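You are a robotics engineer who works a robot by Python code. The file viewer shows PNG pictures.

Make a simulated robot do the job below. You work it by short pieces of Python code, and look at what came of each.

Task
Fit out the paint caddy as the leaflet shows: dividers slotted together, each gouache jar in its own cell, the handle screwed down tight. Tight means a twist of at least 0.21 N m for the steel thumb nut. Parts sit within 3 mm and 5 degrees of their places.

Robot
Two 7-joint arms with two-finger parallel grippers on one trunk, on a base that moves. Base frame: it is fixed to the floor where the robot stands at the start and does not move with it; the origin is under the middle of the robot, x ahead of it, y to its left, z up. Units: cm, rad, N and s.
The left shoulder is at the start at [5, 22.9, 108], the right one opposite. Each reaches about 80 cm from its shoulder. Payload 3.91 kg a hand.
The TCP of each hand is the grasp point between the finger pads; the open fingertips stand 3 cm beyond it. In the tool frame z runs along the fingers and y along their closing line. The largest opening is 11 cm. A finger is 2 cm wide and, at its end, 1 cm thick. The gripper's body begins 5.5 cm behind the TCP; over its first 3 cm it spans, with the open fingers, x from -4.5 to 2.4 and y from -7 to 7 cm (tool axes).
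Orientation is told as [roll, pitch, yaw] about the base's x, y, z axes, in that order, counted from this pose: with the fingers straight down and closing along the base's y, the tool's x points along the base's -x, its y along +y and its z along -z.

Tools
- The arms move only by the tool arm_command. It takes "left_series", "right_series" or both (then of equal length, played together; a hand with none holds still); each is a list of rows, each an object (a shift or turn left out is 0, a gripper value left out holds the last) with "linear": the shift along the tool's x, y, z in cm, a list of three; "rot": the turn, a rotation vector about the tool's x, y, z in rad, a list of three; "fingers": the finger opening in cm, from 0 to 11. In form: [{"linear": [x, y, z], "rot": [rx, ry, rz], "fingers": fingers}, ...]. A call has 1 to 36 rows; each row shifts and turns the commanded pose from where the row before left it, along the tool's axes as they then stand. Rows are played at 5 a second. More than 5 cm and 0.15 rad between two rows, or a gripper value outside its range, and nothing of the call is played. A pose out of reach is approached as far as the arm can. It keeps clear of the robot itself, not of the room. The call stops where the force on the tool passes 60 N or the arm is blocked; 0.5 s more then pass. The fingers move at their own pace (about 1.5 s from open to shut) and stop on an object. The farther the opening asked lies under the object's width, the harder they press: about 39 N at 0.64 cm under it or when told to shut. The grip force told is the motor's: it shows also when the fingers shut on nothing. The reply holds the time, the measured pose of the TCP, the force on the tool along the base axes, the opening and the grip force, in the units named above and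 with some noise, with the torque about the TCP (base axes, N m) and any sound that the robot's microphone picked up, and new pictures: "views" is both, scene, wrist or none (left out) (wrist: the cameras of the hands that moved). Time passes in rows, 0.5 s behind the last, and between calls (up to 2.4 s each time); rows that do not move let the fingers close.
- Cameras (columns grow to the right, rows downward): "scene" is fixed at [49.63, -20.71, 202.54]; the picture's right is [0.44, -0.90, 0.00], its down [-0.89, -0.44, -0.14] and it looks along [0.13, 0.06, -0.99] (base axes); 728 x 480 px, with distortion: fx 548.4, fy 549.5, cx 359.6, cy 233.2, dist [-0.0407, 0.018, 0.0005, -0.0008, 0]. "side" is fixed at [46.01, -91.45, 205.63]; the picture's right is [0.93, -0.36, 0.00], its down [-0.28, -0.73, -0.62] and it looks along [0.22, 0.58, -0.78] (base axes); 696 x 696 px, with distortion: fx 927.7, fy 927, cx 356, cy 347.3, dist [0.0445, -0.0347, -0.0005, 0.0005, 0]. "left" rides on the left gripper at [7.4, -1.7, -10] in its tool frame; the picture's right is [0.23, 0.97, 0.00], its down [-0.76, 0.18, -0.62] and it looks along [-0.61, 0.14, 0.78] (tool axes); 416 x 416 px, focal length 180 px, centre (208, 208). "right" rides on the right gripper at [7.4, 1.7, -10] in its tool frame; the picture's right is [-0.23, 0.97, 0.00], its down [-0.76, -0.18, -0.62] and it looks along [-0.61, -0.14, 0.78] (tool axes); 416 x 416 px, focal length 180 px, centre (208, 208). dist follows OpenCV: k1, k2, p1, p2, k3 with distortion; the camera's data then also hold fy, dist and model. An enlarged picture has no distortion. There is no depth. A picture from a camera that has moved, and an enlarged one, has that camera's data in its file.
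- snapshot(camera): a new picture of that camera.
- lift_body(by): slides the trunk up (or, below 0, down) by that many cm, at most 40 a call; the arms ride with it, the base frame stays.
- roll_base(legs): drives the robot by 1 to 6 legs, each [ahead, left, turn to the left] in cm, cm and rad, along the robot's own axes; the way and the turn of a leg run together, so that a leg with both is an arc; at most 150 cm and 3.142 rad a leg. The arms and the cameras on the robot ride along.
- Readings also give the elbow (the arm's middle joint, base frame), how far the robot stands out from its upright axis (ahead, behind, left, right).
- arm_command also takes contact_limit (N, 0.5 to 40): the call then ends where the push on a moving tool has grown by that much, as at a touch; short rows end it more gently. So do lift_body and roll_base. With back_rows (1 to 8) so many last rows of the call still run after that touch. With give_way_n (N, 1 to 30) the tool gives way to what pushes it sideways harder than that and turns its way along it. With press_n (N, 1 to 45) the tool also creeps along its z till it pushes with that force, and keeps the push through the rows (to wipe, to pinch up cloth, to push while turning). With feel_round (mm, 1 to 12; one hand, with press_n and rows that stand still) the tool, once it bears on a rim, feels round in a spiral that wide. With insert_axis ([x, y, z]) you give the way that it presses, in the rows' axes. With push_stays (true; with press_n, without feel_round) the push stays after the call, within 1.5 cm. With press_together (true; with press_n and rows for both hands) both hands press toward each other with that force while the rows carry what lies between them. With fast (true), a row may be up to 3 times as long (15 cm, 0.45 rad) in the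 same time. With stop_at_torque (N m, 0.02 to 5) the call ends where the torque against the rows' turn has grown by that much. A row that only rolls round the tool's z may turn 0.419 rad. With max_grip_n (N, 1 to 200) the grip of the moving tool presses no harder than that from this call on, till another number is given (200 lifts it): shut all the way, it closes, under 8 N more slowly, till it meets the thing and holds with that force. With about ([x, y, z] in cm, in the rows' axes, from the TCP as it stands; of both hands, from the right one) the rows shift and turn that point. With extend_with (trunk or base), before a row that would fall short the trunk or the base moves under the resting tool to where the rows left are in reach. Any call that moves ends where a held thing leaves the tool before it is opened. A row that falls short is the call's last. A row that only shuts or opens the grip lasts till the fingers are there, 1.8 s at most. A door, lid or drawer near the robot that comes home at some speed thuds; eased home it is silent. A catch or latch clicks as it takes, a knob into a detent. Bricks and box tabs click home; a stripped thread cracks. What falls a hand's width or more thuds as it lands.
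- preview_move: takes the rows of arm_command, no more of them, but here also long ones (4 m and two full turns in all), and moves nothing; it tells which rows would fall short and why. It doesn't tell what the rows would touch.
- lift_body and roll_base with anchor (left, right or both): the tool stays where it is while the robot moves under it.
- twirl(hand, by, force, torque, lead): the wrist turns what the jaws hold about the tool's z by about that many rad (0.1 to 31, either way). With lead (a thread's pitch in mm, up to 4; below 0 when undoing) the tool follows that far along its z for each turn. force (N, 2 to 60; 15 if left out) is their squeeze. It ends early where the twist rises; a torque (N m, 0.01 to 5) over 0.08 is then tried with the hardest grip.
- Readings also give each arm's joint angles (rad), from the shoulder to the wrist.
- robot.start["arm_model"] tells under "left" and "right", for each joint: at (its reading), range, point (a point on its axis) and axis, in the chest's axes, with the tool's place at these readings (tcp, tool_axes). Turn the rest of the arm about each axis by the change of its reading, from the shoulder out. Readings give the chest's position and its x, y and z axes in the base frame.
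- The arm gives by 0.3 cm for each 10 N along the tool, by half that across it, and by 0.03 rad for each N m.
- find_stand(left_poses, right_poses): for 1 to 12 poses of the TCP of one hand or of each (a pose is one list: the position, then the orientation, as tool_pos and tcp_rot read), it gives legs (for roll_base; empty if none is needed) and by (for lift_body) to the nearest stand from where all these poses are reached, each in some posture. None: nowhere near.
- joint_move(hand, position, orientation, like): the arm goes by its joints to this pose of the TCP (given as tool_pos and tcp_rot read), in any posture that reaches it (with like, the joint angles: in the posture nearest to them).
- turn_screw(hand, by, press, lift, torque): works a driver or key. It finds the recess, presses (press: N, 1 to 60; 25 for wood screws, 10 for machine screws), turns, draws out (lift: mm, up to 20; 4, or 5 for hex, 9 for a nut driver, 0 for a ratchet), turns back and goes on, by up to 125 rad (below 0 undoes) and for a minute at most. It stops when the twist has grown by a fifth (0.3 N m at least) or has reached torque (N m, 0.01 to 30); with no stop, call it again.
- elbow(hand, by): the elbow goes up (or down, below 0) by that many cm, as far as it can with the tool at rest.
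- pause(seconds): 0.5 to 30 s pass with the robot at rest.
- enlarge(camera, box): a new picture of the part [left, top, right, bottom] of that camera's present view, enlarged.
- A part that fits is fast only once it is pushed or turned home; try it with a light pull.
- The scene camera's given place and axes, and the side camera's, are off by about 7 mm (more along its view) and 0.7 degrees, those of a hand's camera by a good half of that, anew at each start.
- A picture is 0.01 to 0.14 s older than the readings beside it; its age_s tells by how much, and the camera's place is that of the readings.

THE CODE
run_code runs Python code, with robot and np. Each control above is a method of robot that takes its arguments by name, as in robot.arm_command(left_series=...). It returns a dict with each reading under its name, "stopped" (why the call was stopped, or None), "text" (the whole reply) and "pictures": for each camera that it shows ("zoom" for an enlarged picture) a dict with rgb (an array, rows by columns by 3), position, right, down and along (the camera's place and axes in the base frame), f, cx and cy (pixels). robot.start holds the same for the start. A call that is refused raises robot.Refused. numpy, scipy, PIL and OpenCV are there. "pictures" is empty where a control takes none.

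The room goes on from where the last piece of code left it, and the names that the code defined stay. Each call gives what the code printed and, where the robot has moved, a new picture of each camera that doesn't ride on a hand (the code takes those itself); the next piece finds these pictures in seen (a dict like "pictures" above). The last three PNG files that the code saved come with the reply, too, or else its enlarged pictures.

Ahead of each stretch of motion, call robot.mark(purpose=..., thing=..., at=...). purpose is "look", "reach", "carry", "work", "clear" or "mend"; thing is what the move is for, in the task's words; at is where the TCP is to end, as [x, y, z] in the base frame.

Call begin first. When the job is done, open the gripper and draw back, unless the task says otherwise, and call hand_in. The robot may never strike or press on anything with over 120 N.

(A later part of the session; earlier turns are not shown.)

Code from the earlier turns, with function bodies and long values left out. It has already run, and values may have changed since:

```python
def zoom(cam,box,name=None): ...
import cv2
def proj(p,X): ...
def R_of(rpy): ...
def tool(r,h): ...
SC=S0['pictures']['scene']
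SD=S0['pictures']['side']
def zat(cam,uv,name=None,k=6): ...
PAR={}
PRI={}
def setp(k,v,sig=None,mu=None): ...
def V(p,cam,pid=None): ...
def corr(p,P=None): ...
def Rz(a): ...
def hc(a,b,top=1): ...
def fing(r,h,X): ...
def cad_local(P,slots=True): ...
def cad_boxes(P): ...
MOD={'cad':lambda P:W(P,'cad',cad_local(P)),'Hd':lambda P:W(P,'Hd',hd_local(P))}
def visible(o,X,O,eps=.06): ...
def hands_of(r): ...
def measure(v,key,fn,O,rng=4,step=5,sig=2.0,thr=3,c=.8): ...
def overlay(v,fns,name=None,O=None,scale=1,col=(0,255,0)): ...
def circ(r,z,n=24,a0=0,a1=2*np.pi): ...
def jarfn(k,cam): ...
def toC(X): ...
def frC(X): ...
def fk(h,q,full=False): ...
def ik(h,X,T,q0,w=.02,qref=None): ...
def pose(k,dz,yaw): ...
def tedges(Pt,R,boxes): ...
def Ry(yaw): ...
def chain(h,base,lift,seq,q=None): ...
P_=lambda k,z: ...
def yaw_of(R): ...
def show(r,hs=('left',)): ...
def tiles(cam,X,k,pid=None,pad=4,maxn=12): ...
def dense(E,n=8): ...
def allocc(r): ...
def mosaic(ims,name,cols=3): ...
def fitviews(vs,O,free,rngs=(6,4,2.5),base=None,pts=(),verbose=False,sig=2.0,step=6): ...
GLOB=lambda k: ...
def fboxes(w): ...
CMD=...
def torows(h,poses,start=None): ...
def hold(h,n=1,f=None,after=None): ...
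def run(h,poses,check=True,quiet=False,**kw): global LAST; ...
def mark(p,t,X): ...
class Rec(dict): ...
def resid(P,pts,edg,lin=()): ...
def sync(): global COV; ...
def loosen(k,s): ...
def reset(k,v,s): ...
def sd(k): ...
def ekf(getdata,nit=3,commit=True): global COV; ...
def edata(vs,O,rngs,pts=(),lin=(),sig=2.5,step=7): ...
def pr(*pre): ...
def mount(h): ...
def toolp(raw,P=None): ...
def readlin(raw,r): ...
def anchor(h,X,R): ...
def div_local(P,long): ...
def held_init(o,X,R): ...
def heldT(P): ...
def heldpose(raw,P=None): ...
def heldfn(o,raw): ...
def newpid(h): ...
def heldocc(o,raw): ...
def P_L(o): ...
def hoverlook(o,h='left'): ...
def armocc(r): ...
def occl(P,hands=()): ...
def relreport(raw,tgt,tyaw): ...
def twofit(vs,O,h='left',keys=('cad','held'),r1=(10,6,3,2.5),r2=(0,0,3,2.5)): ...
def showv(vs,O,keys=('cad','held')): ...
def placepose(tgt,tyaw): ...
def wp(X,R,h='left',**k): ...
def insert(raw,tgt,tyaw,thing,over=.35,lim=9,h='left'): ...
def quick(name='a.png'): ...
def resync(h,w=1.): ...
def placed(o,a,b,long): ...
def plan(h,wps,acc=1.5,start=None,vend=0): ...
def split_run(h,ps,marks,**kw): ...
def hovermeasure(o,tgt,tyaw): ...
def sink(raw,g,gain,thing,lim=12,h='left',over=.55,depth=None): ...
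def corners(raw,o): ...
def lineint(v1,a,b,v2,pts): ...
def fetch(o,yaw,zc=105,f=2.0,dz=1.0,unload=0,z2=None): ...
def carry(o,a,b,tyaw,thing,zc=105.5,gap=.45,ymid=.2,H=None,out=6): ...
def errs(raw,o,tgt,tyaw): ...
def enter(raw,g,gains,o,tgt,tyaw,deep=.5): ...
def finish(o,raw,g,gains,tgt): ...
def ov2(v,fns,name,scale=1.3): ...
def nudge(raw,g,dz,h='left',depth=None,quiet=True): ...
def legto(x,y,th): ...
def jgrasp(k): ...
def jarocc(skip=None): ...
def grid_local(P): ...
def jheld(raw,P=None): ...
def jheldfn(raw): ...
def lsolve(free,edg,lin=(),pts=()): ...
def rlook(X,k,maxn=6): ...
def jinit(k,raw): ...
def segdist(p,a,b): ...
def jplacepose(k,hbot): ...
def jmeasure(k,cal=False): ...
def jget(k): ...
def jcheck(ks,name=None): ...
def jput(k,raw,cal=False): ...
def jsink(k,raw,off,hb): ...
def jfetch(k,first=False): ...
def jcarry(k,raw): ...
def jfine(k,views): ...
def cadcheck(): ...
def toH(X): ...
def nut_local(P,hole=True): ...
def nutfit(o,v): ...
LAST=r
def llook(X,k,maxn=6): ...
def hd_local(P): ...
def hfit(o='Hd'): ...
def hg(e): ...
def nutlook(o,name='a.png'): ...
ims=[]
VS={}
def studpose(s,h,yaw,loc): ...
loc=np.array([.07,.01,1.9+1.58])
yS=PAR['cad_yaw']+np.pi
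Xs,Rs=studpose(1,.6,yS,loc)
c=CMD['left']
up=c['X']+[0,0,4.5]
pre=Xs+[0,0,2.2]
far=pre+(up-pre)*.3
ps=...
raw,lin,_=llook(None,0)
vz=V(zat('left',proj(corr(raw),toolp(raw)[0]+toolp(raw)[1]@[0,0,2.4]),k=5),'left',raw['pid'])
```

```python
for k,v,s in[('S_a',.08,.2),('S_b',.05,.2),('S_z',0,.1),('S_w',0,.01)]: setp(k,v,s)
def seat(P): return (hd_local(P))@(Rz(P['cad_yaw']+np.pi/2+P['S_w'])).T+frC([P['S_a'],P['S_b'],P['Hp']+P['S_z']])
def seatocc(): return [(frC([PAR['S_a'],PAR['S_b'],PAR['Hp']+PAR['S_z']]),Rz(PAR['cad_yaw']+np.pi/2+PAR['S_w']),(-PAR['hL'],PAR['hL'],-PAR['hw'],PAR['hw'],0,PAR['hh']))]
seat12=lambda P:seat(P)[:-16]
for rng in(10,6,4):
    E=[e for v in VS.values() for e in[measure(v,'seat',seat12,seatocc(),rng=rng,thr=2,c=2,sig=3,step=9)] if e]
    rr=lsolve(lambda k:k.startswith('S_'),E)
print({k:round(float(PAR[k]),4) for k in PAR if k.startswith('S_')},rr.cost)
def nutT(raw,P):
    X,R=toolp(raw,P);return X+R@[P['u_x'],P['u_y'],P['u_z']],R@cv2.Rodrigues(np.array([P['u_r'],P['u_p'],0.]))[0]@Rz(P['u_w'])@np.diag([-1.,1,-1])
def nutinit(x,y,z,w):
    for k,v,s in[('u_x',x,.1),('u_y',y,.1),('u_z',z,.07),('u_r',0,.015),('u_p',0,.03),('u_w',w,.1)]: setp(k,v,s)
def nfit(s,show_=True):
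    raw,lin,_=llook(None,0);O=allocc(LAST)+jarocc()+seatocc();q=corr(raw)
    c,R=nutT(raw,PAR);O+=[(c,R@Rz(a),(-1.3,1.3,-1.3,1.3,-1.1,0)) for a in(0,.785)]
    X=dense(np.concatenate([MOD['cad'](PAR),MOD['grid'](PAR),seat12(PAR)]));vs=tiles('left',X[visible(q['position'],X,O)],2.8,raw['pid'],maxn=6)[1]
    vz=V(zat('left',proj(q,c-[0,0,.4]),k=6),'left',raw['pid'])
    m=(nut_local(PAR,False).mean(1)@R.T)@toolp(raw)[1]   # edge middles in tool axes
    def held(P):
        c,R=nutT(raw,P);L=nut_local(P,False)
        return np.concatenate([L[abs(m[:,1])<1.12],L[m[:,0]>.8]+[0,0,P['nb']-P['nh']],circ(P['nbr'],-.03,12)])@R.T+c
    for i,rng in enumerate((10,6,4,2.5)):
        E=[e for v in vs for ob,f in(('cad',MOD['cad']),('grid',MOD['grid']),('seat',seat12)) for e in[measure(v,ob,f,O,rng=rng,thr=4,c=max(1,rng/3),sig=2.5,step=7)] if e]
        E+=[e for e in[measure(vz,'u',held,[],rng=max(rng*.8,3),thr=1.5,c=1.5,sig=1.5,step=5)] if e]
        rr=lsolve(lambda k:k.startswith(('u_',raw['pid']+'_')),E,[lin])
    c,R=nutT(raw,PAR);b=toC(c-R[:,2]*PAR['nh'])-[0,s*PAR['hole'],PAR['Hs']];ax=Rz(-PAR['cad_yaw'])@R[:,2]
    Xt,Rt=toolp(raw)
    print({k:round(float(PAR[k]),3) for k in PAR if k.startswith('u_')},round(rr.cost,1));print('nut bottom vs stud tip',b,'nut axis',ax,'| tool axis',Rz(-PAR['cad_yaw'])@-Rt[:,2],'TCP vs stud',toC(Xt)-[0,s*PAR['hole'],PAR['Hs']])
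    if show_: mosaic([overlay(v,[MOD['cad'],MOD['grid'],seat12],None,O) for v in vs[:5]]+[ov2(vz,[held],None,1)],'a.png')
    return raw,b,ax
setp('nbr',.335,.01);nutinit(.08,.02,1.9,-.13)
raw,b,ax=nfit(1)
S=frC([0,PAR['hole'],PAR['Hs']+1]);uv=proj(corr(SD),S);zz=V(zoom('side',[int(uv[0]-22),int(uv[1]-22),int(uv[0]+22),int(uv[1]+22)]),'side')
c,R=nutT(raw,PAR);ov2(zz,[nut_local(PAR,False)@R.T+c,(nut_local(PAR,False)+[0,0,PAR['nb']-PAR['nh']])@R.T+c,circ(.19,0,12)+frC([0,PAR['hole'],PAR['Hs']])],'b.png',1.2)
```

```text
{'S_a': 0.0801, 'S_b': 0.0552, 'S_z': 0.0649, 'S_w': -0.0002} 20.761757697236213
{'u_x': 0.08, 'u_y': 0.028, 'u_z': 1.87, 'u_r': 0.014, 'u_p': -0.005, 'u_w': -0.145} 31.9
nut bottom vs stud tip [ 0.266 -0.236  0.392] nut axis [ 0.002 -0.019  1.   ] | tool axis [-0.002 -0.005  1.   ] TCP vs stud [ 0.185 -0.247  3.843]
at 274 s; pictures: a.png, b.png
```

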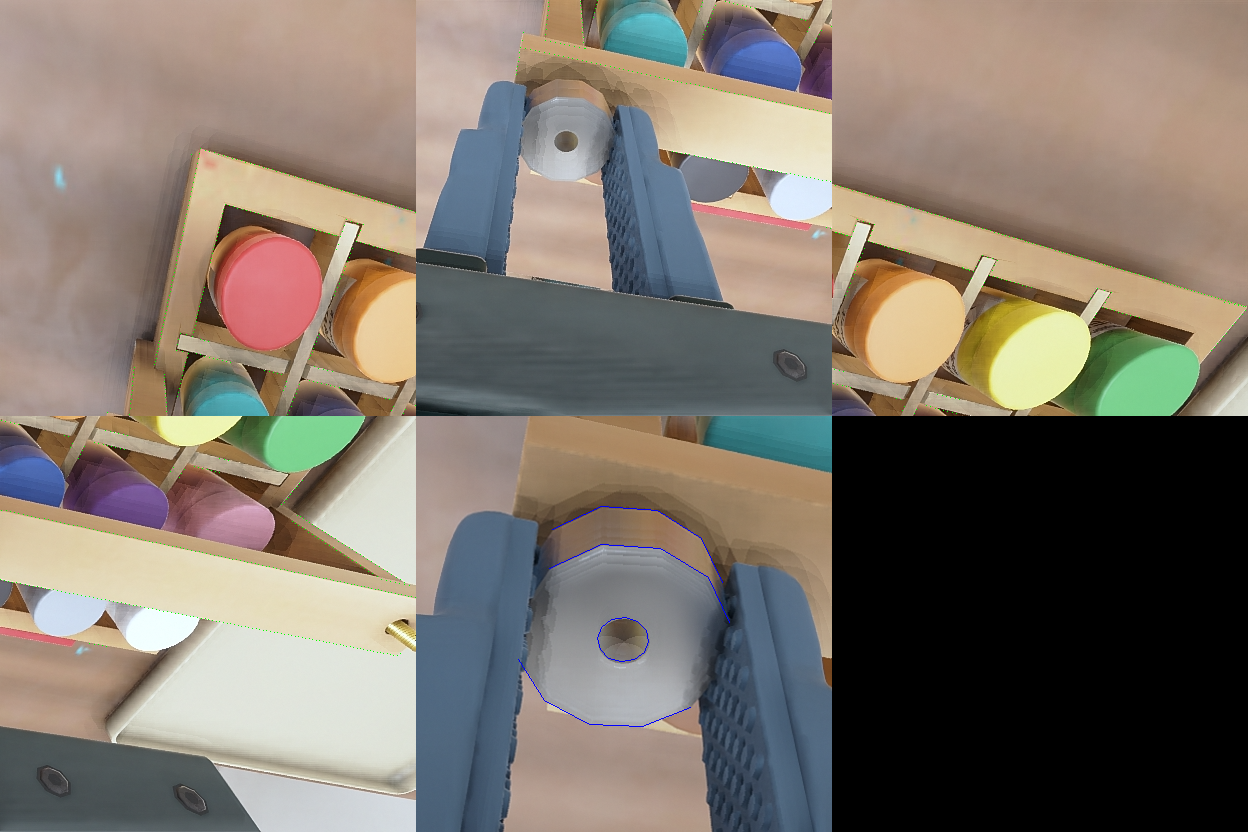

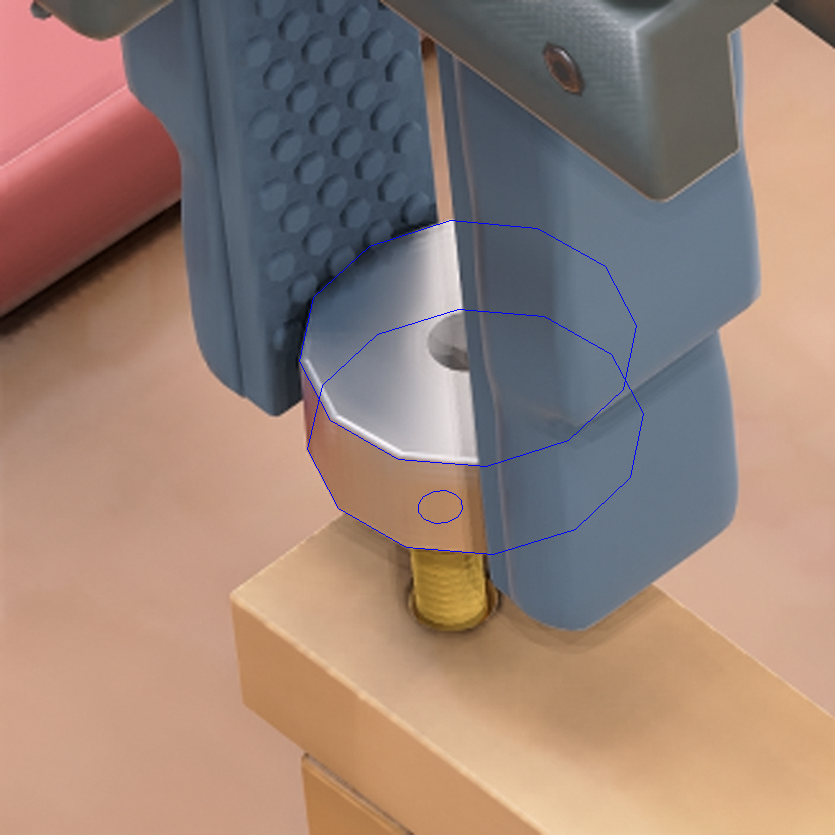

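```python
def nmove(raw,d,untilt=0.):
    anchor('left',*toolp(raw));c=CMD['left'];z=-c['R'][:,2];w=np.cross(z,[0,0,1.])*untilt;Q=cv2.Rodrigues(w)[0];n=c['X']+c['R']@[0,0,3.4]
    return dict(c,X=n+Q@(c['X']-n)+Rz(PAR['cad_yaw'])@np.array(d,float),R=Q@c['R'])
p=nmove(raw,[-b[0]*.82,-b[1]*.82,-.05],.7)
r=run('left',[p]+hold('left',1,after=p))
raw,b,ax=nfit(1)
```

```text
anchor by [ 0.34  -0.124 -0.237] [ 0.005  0.    -0.003]
t 275.0 stopped None
left pos [68.44, 6.76, 102.93] rot [0.001, 0.003, -2.7] F [0.9, 0.4, -0.7] T [-0.01, 0.01, -0.01] w 2.51 g 26.7 
  q [1.902, 0.826, -1.573, 1.684, -1.319, 1.784, 1.381] elbow [49.8, 29.03, 114.95] chest [21.03, -13.7, 107.7]
["left joints allow a turn about the tool's z of: [4.363, -1.571]", 'stops so far: 1']
  rows 2 off cmd [-0.109 -0.084  0.151] [-0.001 -0.003  0.007] None
{'u_x': 0.081, 'u_y': 0.028, 'u_z': 1.868, 'u_r': 0.014, 'u_p': -0.005, 'u_w': -0.143} 31.7
nut bottom vs stud tip [-0.005 -0.125  0.343] nut axis [ 0.002 -0.014  1.   ] | tool axis [-0.003 -0.     1.   ] TCP vs stud [-0.089 -0.119  3.792]
at 275 s; pictures: scene, side, a.png
```

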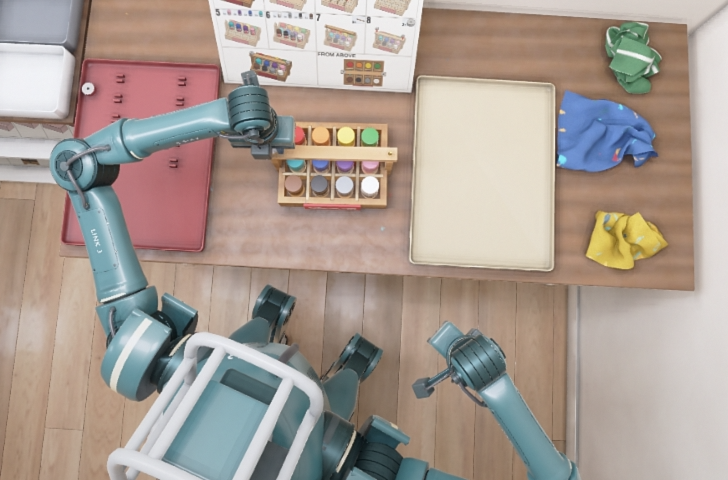

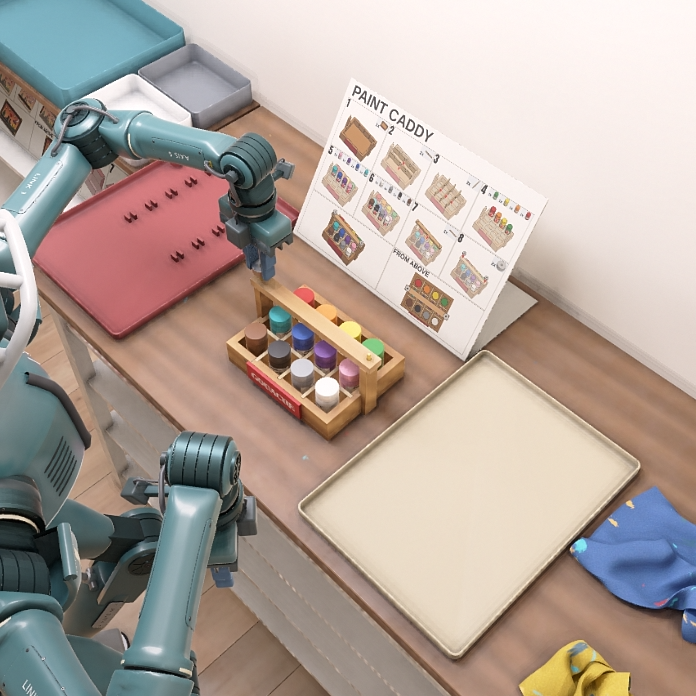

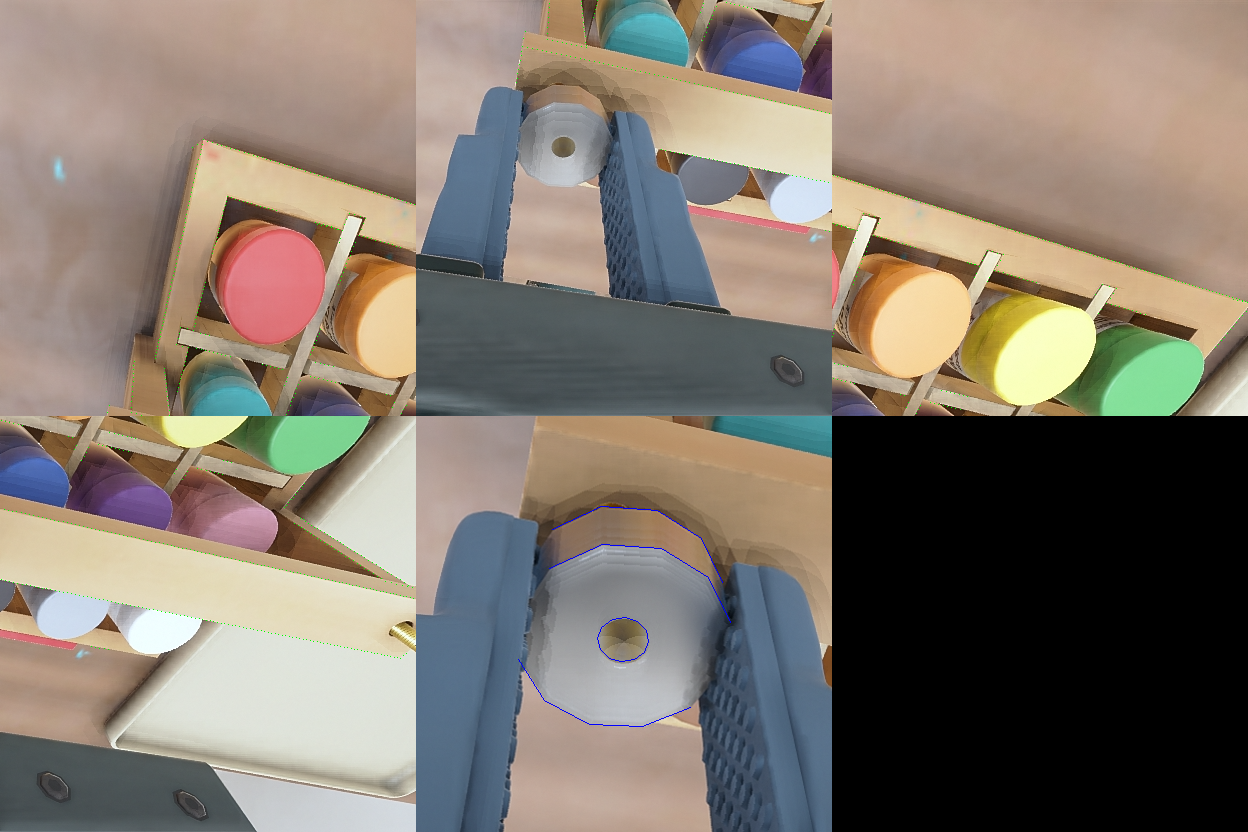

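```python
p=nmove(raw,[.0,.115,-.1]);ps=[p]+[dict(p,X=p['X']-[0,0,d]) for d in(.12,.25,.38,.5,.62,.74,.86)]
r=run('left',ps+hold('left',1,after=ps[-1]),contact_limit=3)
raw,b,ax=nfit(1)
```

```text
anchor by [-0.022 -0.096 -0.001] [-0.    -0.003  0.005]
t 276.8 stopped stopped in row 7 (left hand): the force on the tool changed by as much as was asked; the commanded pose now lies on the row's line, as far along as the tool got
left pos [68.41, 7.04, 102.48] rot [0.002, 0.003, -2.7] F [1.2, -1.6, 0.8] T [-0.07, -0.01, -0.01] w 2.51 g 26.7 
  q [1.895, 0.836, -1.573, 1.696, -1.325, 1.777, 1.381] elbow [49.14, 29.62, 114.7] chest [21.02, -13.71, 107.7]
["left joints allow a turn about the tool's z of: [4.363, -1.571]", 'stops so far: 1', "stopped in row 7 (left hand): the force on the tool changed by as much as was asked; the commanded pose now lies on the row's line, as far along as the tool got"]
  rows 9 off cmd [-0.068  0.188  0.662] [-0.002 -0.001  0.002] stopped in row 7 (left hand): the force on the tool changed by as much as was asked; the commanded pose now lies on the row's line, as far along as the tool got
{'u_x': 0.082, 'u_y': 0.029, 'u_z': 1.865, 'u_r': 0.014, 'u_p': -0.004, 'u_w': -0.141} 30.4
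nut bottom vs stud tip [-0.012  0.084 -0.046] nut axis [ 0.001 -0.013  1.   ] | tool axis [-0.003  0.001  1.   ] TCP vs stud [-0.1    0.094  3.4  ]
at 277 s; pictures: scene, side, a.png
```

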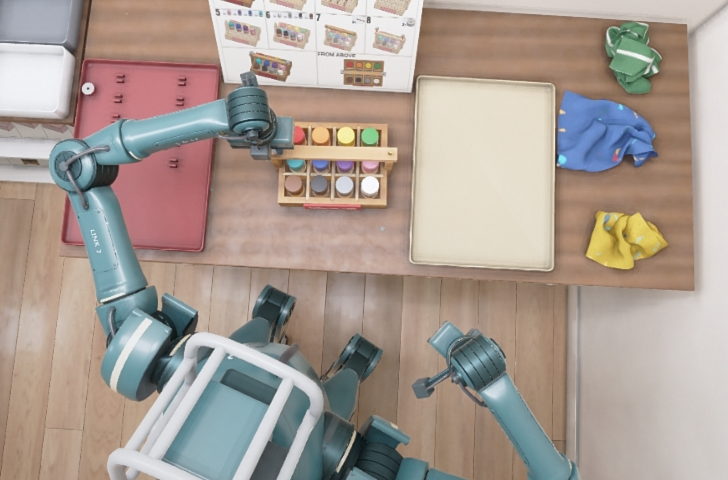

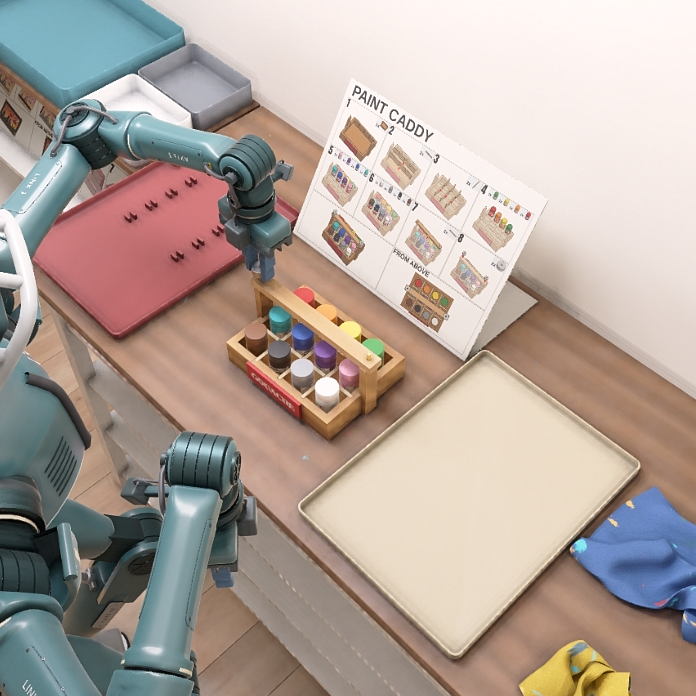

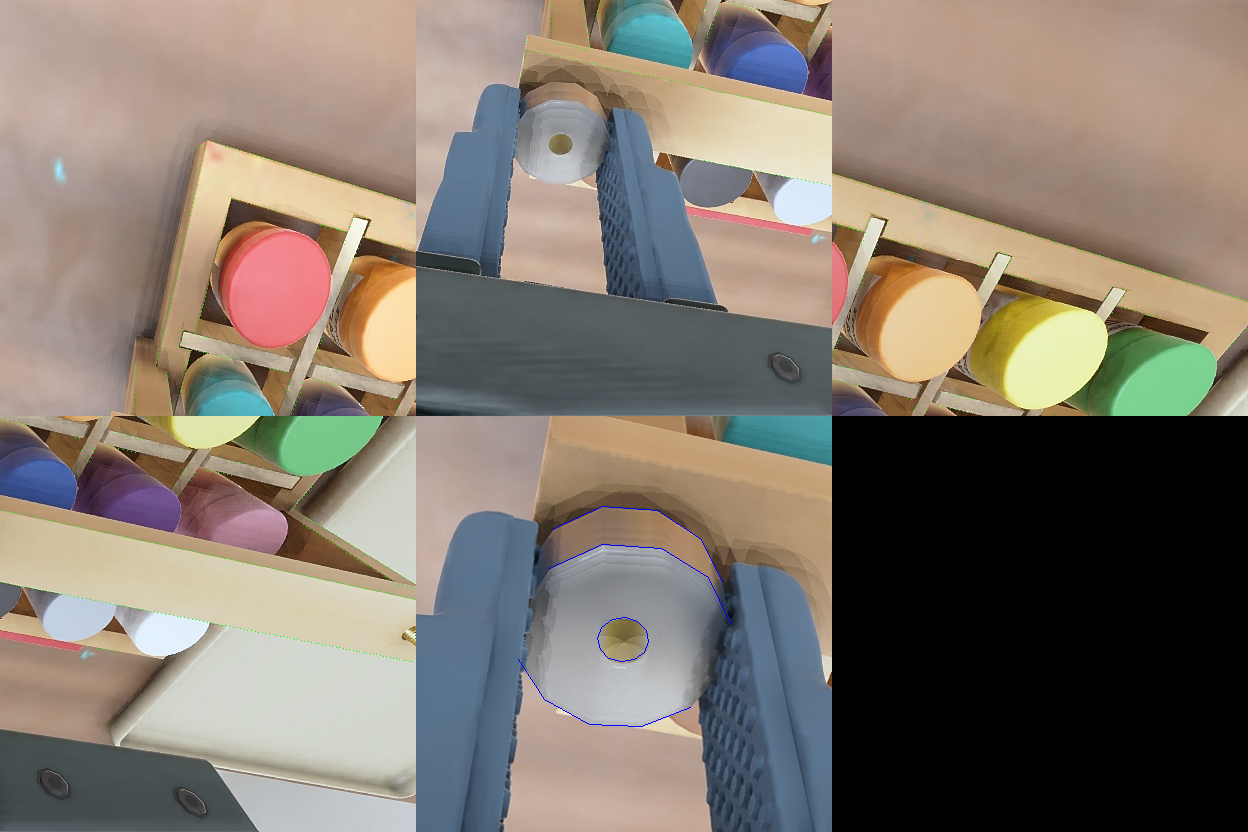

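```python
p=nmove(raw,[.0,-.08,0]);mark('work','thumb nut',p['X']-[0,0,1.2])
r=run('left',[p]+hold('left',4,after=p),press_n=4)
print(r['text'][-500:])
raw,b,ax=nfit(1)
```

```text
anchor by [-0.052  0.084  0.568] [-0.001 -0.001 -0.   ]
t 278.0 stopped None
left pos [68.37, 6.89, 102.32] rot [0.002, 0.003, -2.7] F [0.9, -1.9, 1.2] T [-0.06, -0.05, 0.0] w 2.51 g 27.0 
  q [1.892, 0.836, -1.574, 1.698, -1.326, 1.773, 1.381] elbow [49.71, 29.41, 114.82] chest [21.03, -13.69, 107.69]
["left joints allow a turn about the tool's z of: [4.363, -1.571]", 'stops so far: 1']
  rows 5 off cmd [-0.09   0.026 -0.066] [-0.001  0.     0.002] None
 -0.01, 0.03]
right_width: 4.55
right_grip_force: 0.0
right_joint angles: [2.372, 1.138, -1.789, 2.231, -0.991, 1.777, -1.785]
right_elbow: [33.77, -64.59, 118.09]
left joints allow a turn about the tool's z of: [4.363, -1.571]
trunk travel left (down, up): [-29.7, 20.6]
robot x, y, heading: [20.99, -13.67, -0.053]
stands out: [54.4, 29.5, 50.8, 56.6]
chest position: [21.03, -13.69, 107.69]
chest axes: [[0.9985, -0.0545, -0.0002], [0.0545, 0.9985, 0.0001], [0.0002, -0.0001, 1.0]]
stops so far: 1
{'u_x': 0.082, 'u_y': 0.03, 'u_z': 1.866, 'u_r': 0.015, 'u_p': -0.004, 'u_w': -0.143} 34.4
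nut bottom vs stud tip [-0.009  0.056 -0.26 ] nut axis [ 0.001 -0.014  1.   ] | tool axis [-0.003  0.001  1.   ] TCP vs stud [-0.094  0.065  3.187]
at 278 s; pictures: scene, side, a.png
```

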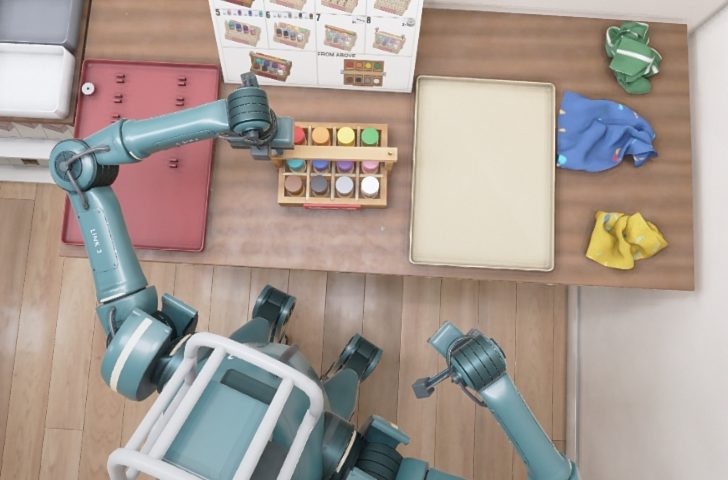

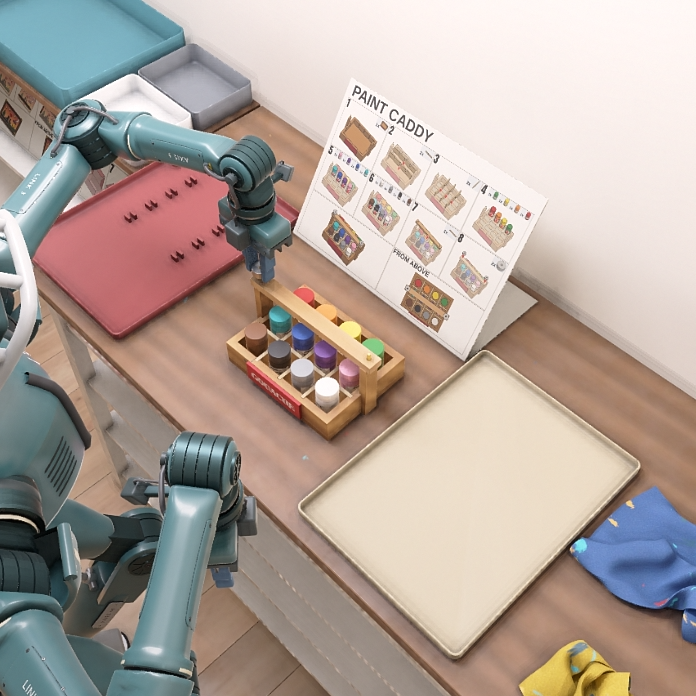

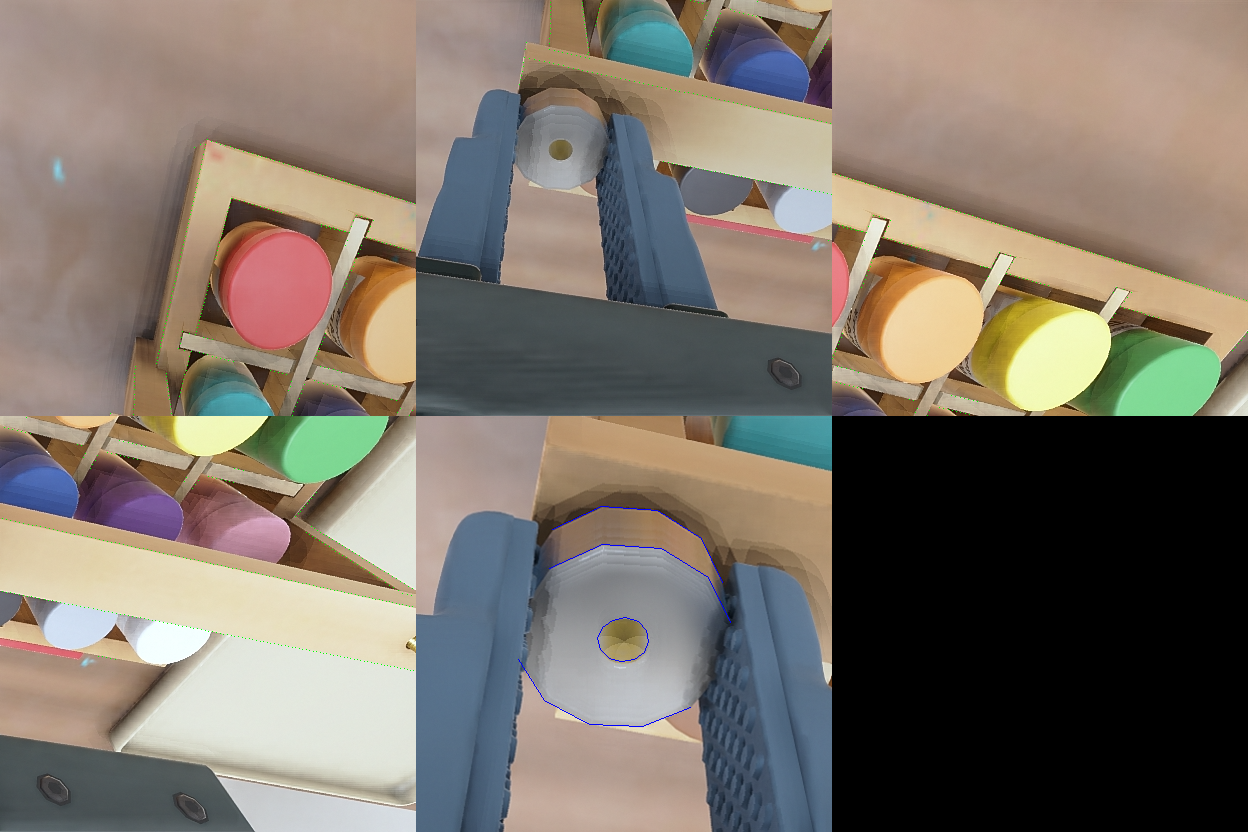

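```python
def sync(): 
    X,R=tool(LAST,'left');anchor('left',X,R)
def cmd(rows,**kw):
    global LAST
    r=robot.arm_command(left_series=rows,**kw);LAST=r;show(r,['left']);return r
Rt=toolp(raw)[1];d0=Rt.T@(Rz(PAR['cad_yaw'])@np.array([0,-.05,0]));d0[2]=0
ab=[float(PAR['u_x']),float(PAR['u_y']),0.]
rows=[dict(linear=[float(x) for x in d0],rot=[0,0,.1])]+[dict(rot=[0,0,a]) for a in [.2]+[.3]*11+[.2,.1]]
try:
    print(robot.preview_move(left_series=rows,about=ab)['text'])
except Exception as ex: print('preview',ex)
try:
    r=cmd(rows,about=ab,press_n=4,stop_at_torque=.15)
    raw,b,ax=nfit(1)
except robot.Refused as ex: print('refused',ex)
```

```text
every row is in reach
t 281.4 stopped None
left pos [68.55, 6.84, 101.68] rot [0.0, -0.001, -0.322] F [3.1, 0.8, 3.6] T [-0.22, -0.03, 0.07] w 2.51 g 26.2 
  q [1.676, 0.817, -1.3, 1.695, -1.452, 1.904, -2.501] elbow [50.65, 28.88, 110.55] chest [21.02, -13.68, 107.71]
["left joints allow a turn about the tool's z of: [0.524, -5.411]", 'stops so far: 1']
{'u_x': 0.078, 'u_y': 0.018, 'u_z': 1.861, 'u_r': 0.001, 'u_p': 0.012, 'u_w': -0.141} 18.2
nut bottom vs stud tip [-0.02   0.006 -0.724] nut axis [ 0.007 -0.006  1.   ] | tool axis [-0.002  0.002  1.   ] TCP vs stud [ 0.031 -0.068  2.719]
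at 281 s; pictures: scene, side, a.png
```

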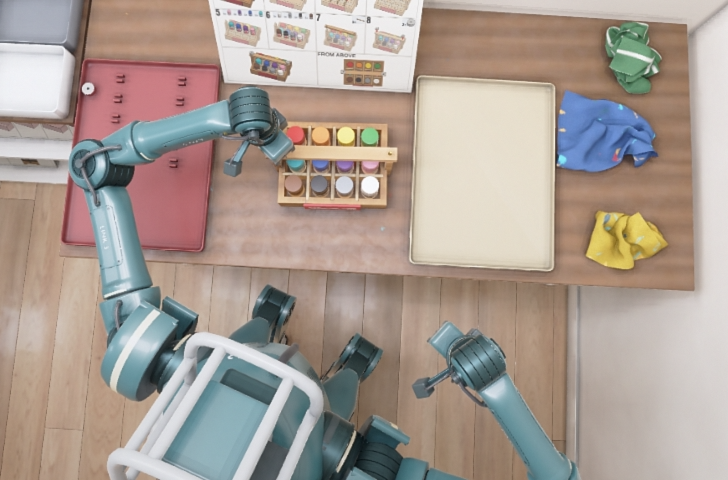

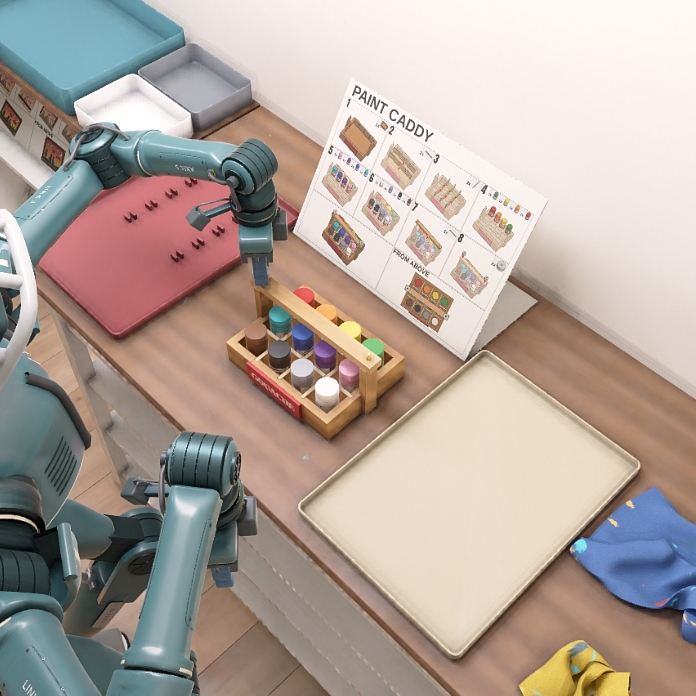

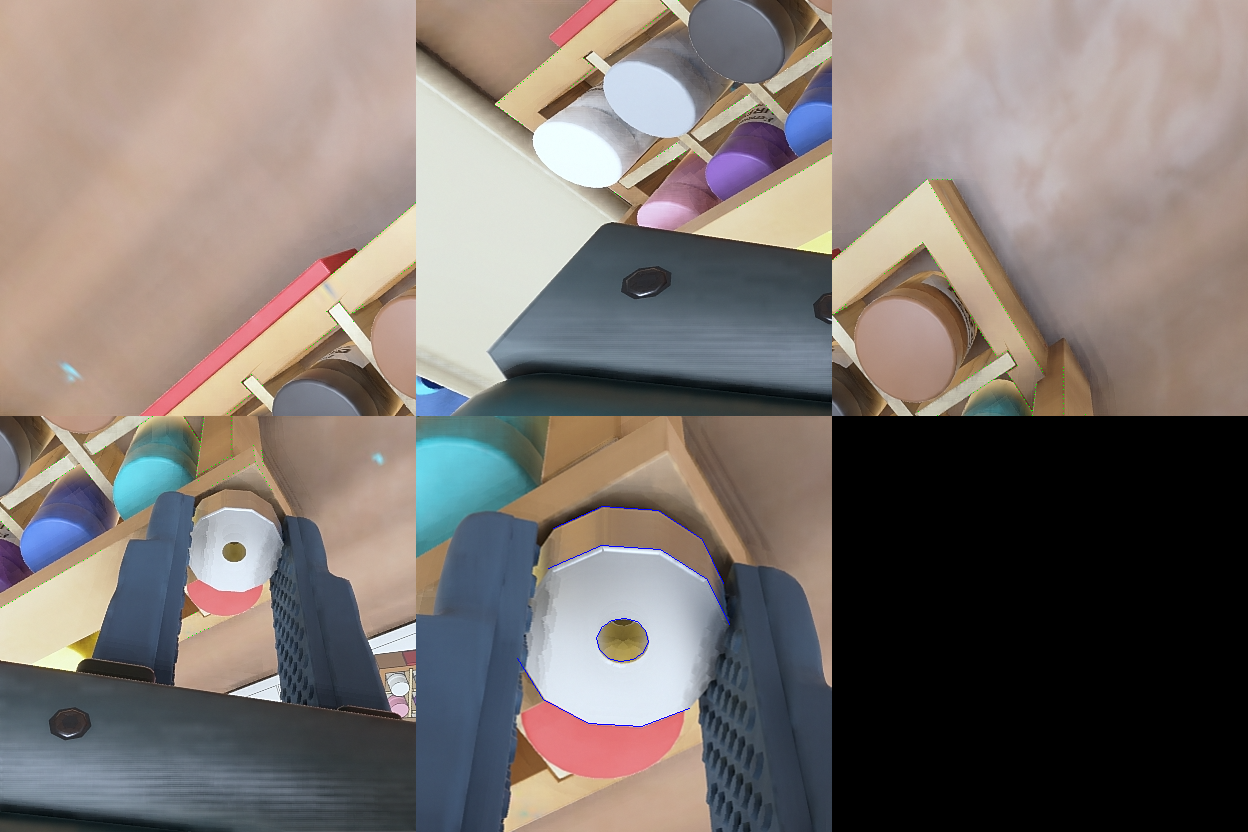

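```python
Rt=toolp(raw)[1];d0=Rt.T@(Rz(PAR['cad_yaw'])@np.array([.016,.05,.05]))
rows=[dict(fingers=3.6),dict(linear=[float(x) for x in d0],rot=[0,0,-.145])]+[dict(rot=[0,0,-a]) for a in [.3]+[.41]*6+[.3,.15]]
r=cmd(rows,max_grip_n=200)
PRI['u_w']=(PAR['u_w'],.3)
def standfit(s,z0=None,show_=True,name='a.png'):
    """nut on the stud, hand open or shut: its height and turn, and the tool's offset"""
    raw,lin,_=llook(None,0);O=allocc(LAST)+jarocc()+seatocc();q=corr(raw);S=frC([0,s*PAR['hole'],PAR['Hs']])
    if z0 is not None: setp('v_z',z0,.3)
    O+=[(S+[0,0,PAR['v_z']+PAR['nh']],Rz(a),(-1.3,1.3,-1.3,1.3,-1.1,0)) for a in(0,.785)]
    X=dense(np.concatenate([MOD['cad'](PAR),MOD['grid'](PAR),seat12(PAR)]));vs=tiles('left',X[visible(q['position'],X,O)],2.8,raw['pid'],maxn=6)[1]
    for i,rng in enumerate((10,6,4,2.5)):
        E=[e for v in vs for ob,f in(('cad',MOD['cad']),('grid',MOD['grid']),('seat',seat12)) for e in[measure(v,ob,f,O,rng=rng,thr=4,c=max(1,rng/3),sig=2.5,step=7)] if e]
        rr=lsolve(lambda k:k.startswith(raw['pid']+'_'),E,[lin])
    q=corr(raw);vz=V(zat('left',proj(q,S+[0,0,PAR['v_z']+1.2]),k=6),'left',raw['pid']);Rt=toolp(raw)[1];best=None
    for z00 in PAR['v_z']+np.array([0,-.15,.15]):
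      for w0 in np.arange(4)*np.pi/24:
        setp('v_w',w0,.2);setp('v_z',z00,.3);setp('v_x',0,.03);setp('v_y',0,.03);m=(nut_local(PAR,False).mean(1)@Rz(w0).T)@Rt
        def f(P,m=m):
            L=nut_local(P,False);return np.concatenate([L[abs(m[:,1])<1.12],L[m[:,0]>.8]+[0,0,P['nb']-P['nh']],circ(P['nbr'],-.03,12)])@Rz(P['v_w']).T+S+[P['v_x'],P['v_y'],P['v_z']+P['nh']]
        for rng in(8,5,3):
            e=measure(vz,'v',f,[],rng=rng,thr=1.5,c=1.5,sig=1.5,step=5)
            if e: rr=lsolve(lambda k:k.startswith('v_'),[e])
        sc=rr.cost-.35*(len(e['i']) if e else 0)
        if best is None or sc<best[0]: best=(sc,{k:PAR[k] for k in PAR if k.startswith('v_')},f)
    PAR.update(best[1]);Xt,Rt=toolp(raw);t=toC(Xt+Rt@[0,0,2.4])-[0,s*PAR['hole'],PAR['Hs']]
    gap=PAR['Hs']+PAR['v_z']-(PAR['Hp']+PAR['S_z']+PAR['hh'])
    print({k:round(float(x),3) for k,x in best[1].items()},round(best[0],1),'gap to handle',round(gap,3),'| grip point vs stud',t,'fingertips over nut bottom',round(t[2]-.6-PAR['v_z'],2))
    if show_: mosaic([ov2(vz,[best[2]],None,1.6),ov2(raw,[MOD['cad'],seat12],None,1.6)],name)
    return raw,t,gap
raw,t,gap=standfit(1,-.72)
```

```text
t 284.7 stopped None
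left pos [68.51, 6.94, 101.47] rot [-0.003, 0.0, 3.037] F [0.4, 0.3, -0.4] T [-0.01, 0.01, -0.04] w 3.63 g 0.0 
  q [1.895, 0.84, -1.613, 1.703, -1.328, 1.74, 0.833] elbow [49.5, 29.52, 114.96] chest [21.08, -13.6, 108.03]
["left joints allow a turn about the tool's z of: [3.84, -2.269]", 'stops so far: 1']
{'v_z': -0.865, 'v_w': 0.337, 'v_x': 0.019, 'v_y': 0.024} -43.5 gap to handle 0.38 | grip point vs stud [0.046 0.049 0.041] fingertips over nut bottom 0.31
at 285 s; pictures: scene, side, a.png
```

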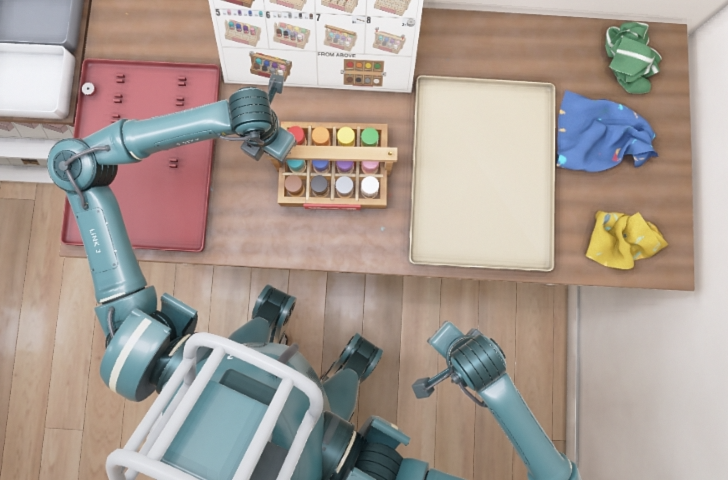

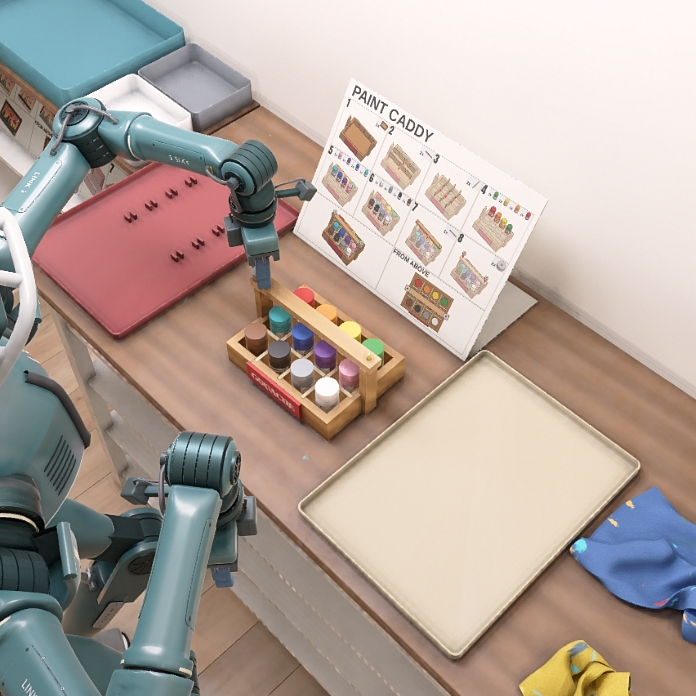

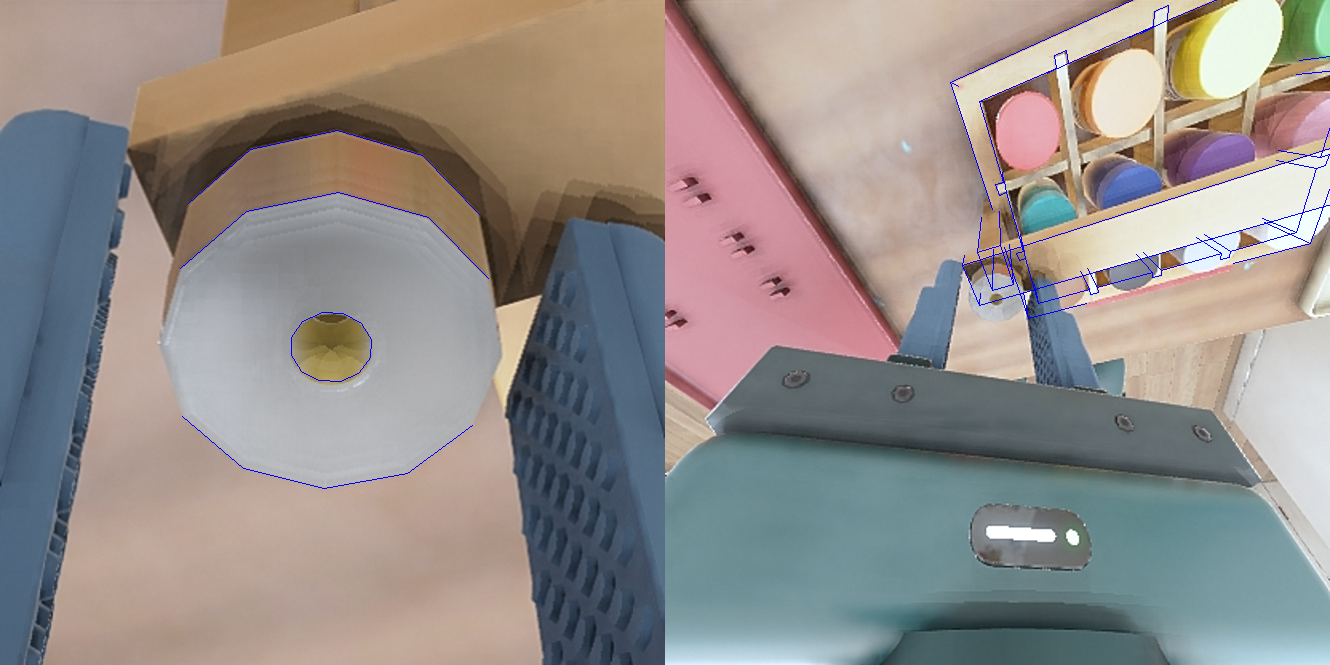

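```python
def tw(by,torque=.3,force=15,lead=1.):
    global LAST
    r=robot.twirl(hand='left',by=by,force=force,torque=torque,lead=lead);LAST=r;show(r,['left'])
    print([l for l in r['text'].split('\n') if not l.startswith(('left_','right_','chest','robot x','stands','trunk','time'))]);return r
r=tw(12.5)
raw,t,gap=standfit(1,-1.03)
```

```text
t 323.8 stopped None
left pos [68.58, 6.87, 101.4] rot [-0.01, -0.009, -0.043] F [0.3, -0.8, 0.1] T [0.01, 0.0, 0.03] w 4.14 g 0.1 
  q [1.506, 0.787, -1.082, 1.712, -1.553, 2.004, -2.211] elbow [51.41, 28.28, 107.07] chest [21.09, -13.6, 108.0]
['stops so far: 1', 'fingers rolled: 12.497', 'strokes: 5']
['stops so far: 1', 'fingers rolled: 12.497', 'strokes: 5']
{'v_z': -0.958, 'v_w': 0.088, 'v_x': -0.023, 'v_y': -0.009} -42.0 gap to handle 0.287 | grip point vs stud [-0.079  0.005 -0.011] fingertips over nut bottom 0.35
at 324 s; pictures: scene, side, a.png
```

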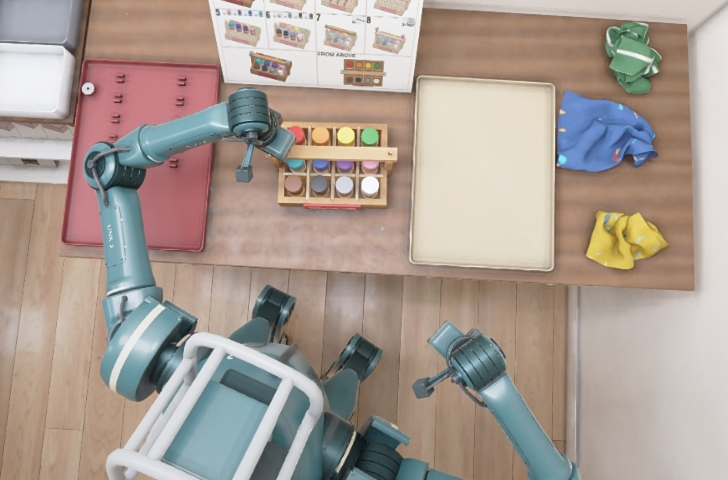

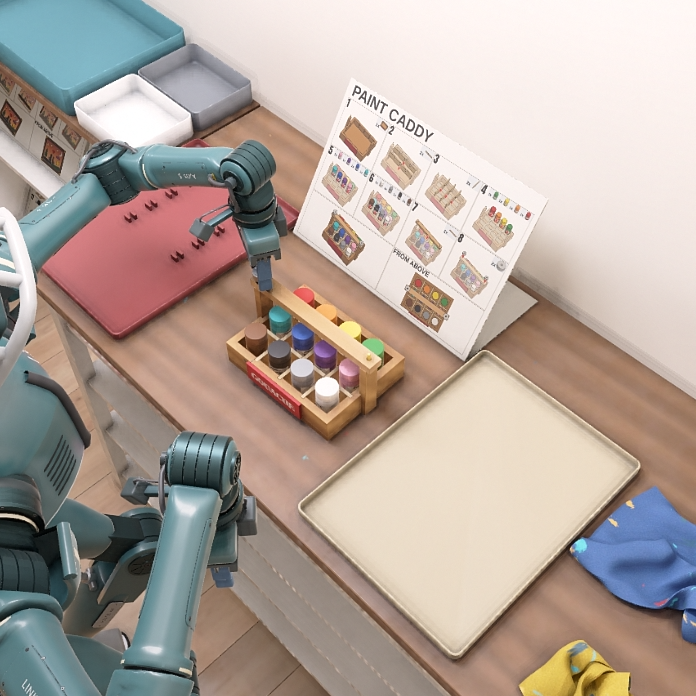

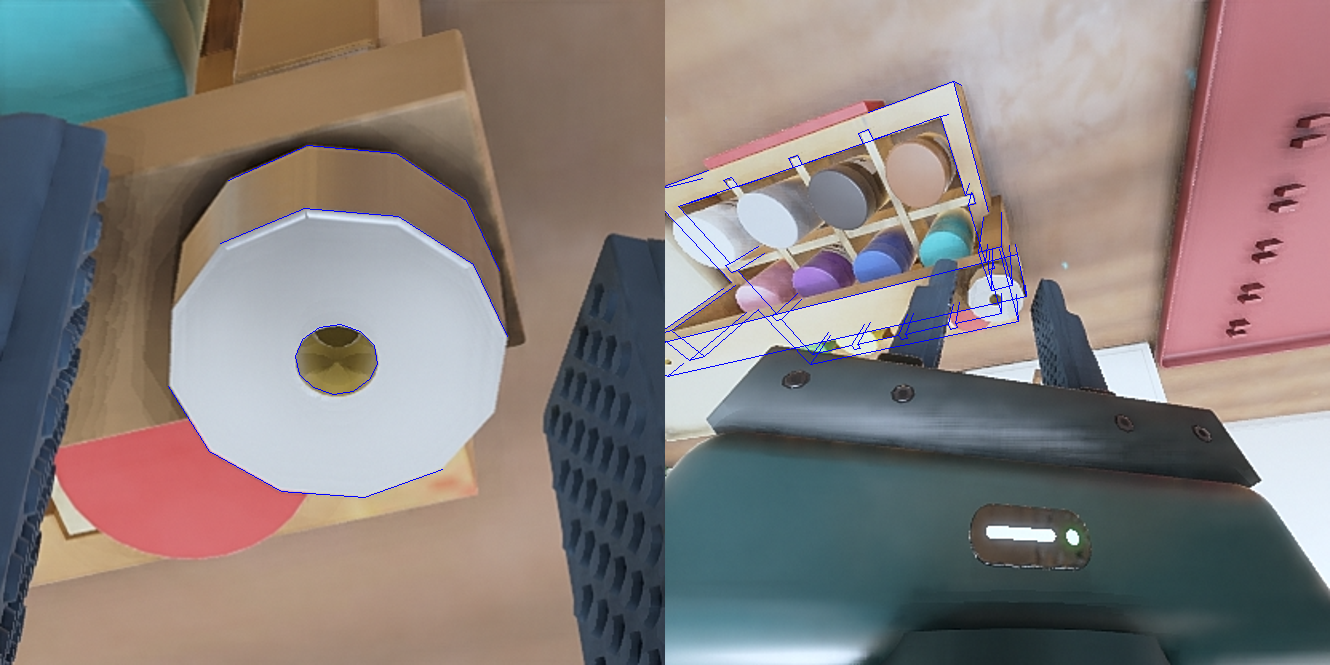

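```python
r=tw(28)
raw,t,gap=standfit(1,-1.25)
```

```text
t 390.7 stopped the twist at the wrist rose to the torque asked for
left pos [68.54, 6.84, 101.28] rot [0.001, 0.012, 1.702] F [0.7, 0.6, -0.1] T [0.01, -0.03, -0.02] w 3.96 g 0.0 
  q [1.471, 0.773, -1.037, 1.707, -1.574, 2.03, -0.469] elbow [51.6, 28.3, 106.7] chest [21.09, -13.6, 108.0]
['stops so far: 1', 'fingers rolled: 13.893', 'strokes: 7', 'stopped: the twist at the wrist rose to the torque asked for']
['stops so far: 1', 'fingers rolled: 13.893', 'strokes: 7', 'stopped: the twist at the wrist rose to the torque asked for']
{'v_z': -1.116, 'v_w': 0.098, 'v_x': 0.02, 'v_y': 0.004} -38.9 gap to handle 0.129 | grip point vs stud [ 0.032 -0.034 -0.216] fingertips over nut bottom 0.3
at 391 s; pictures: scene, side, a.png
```

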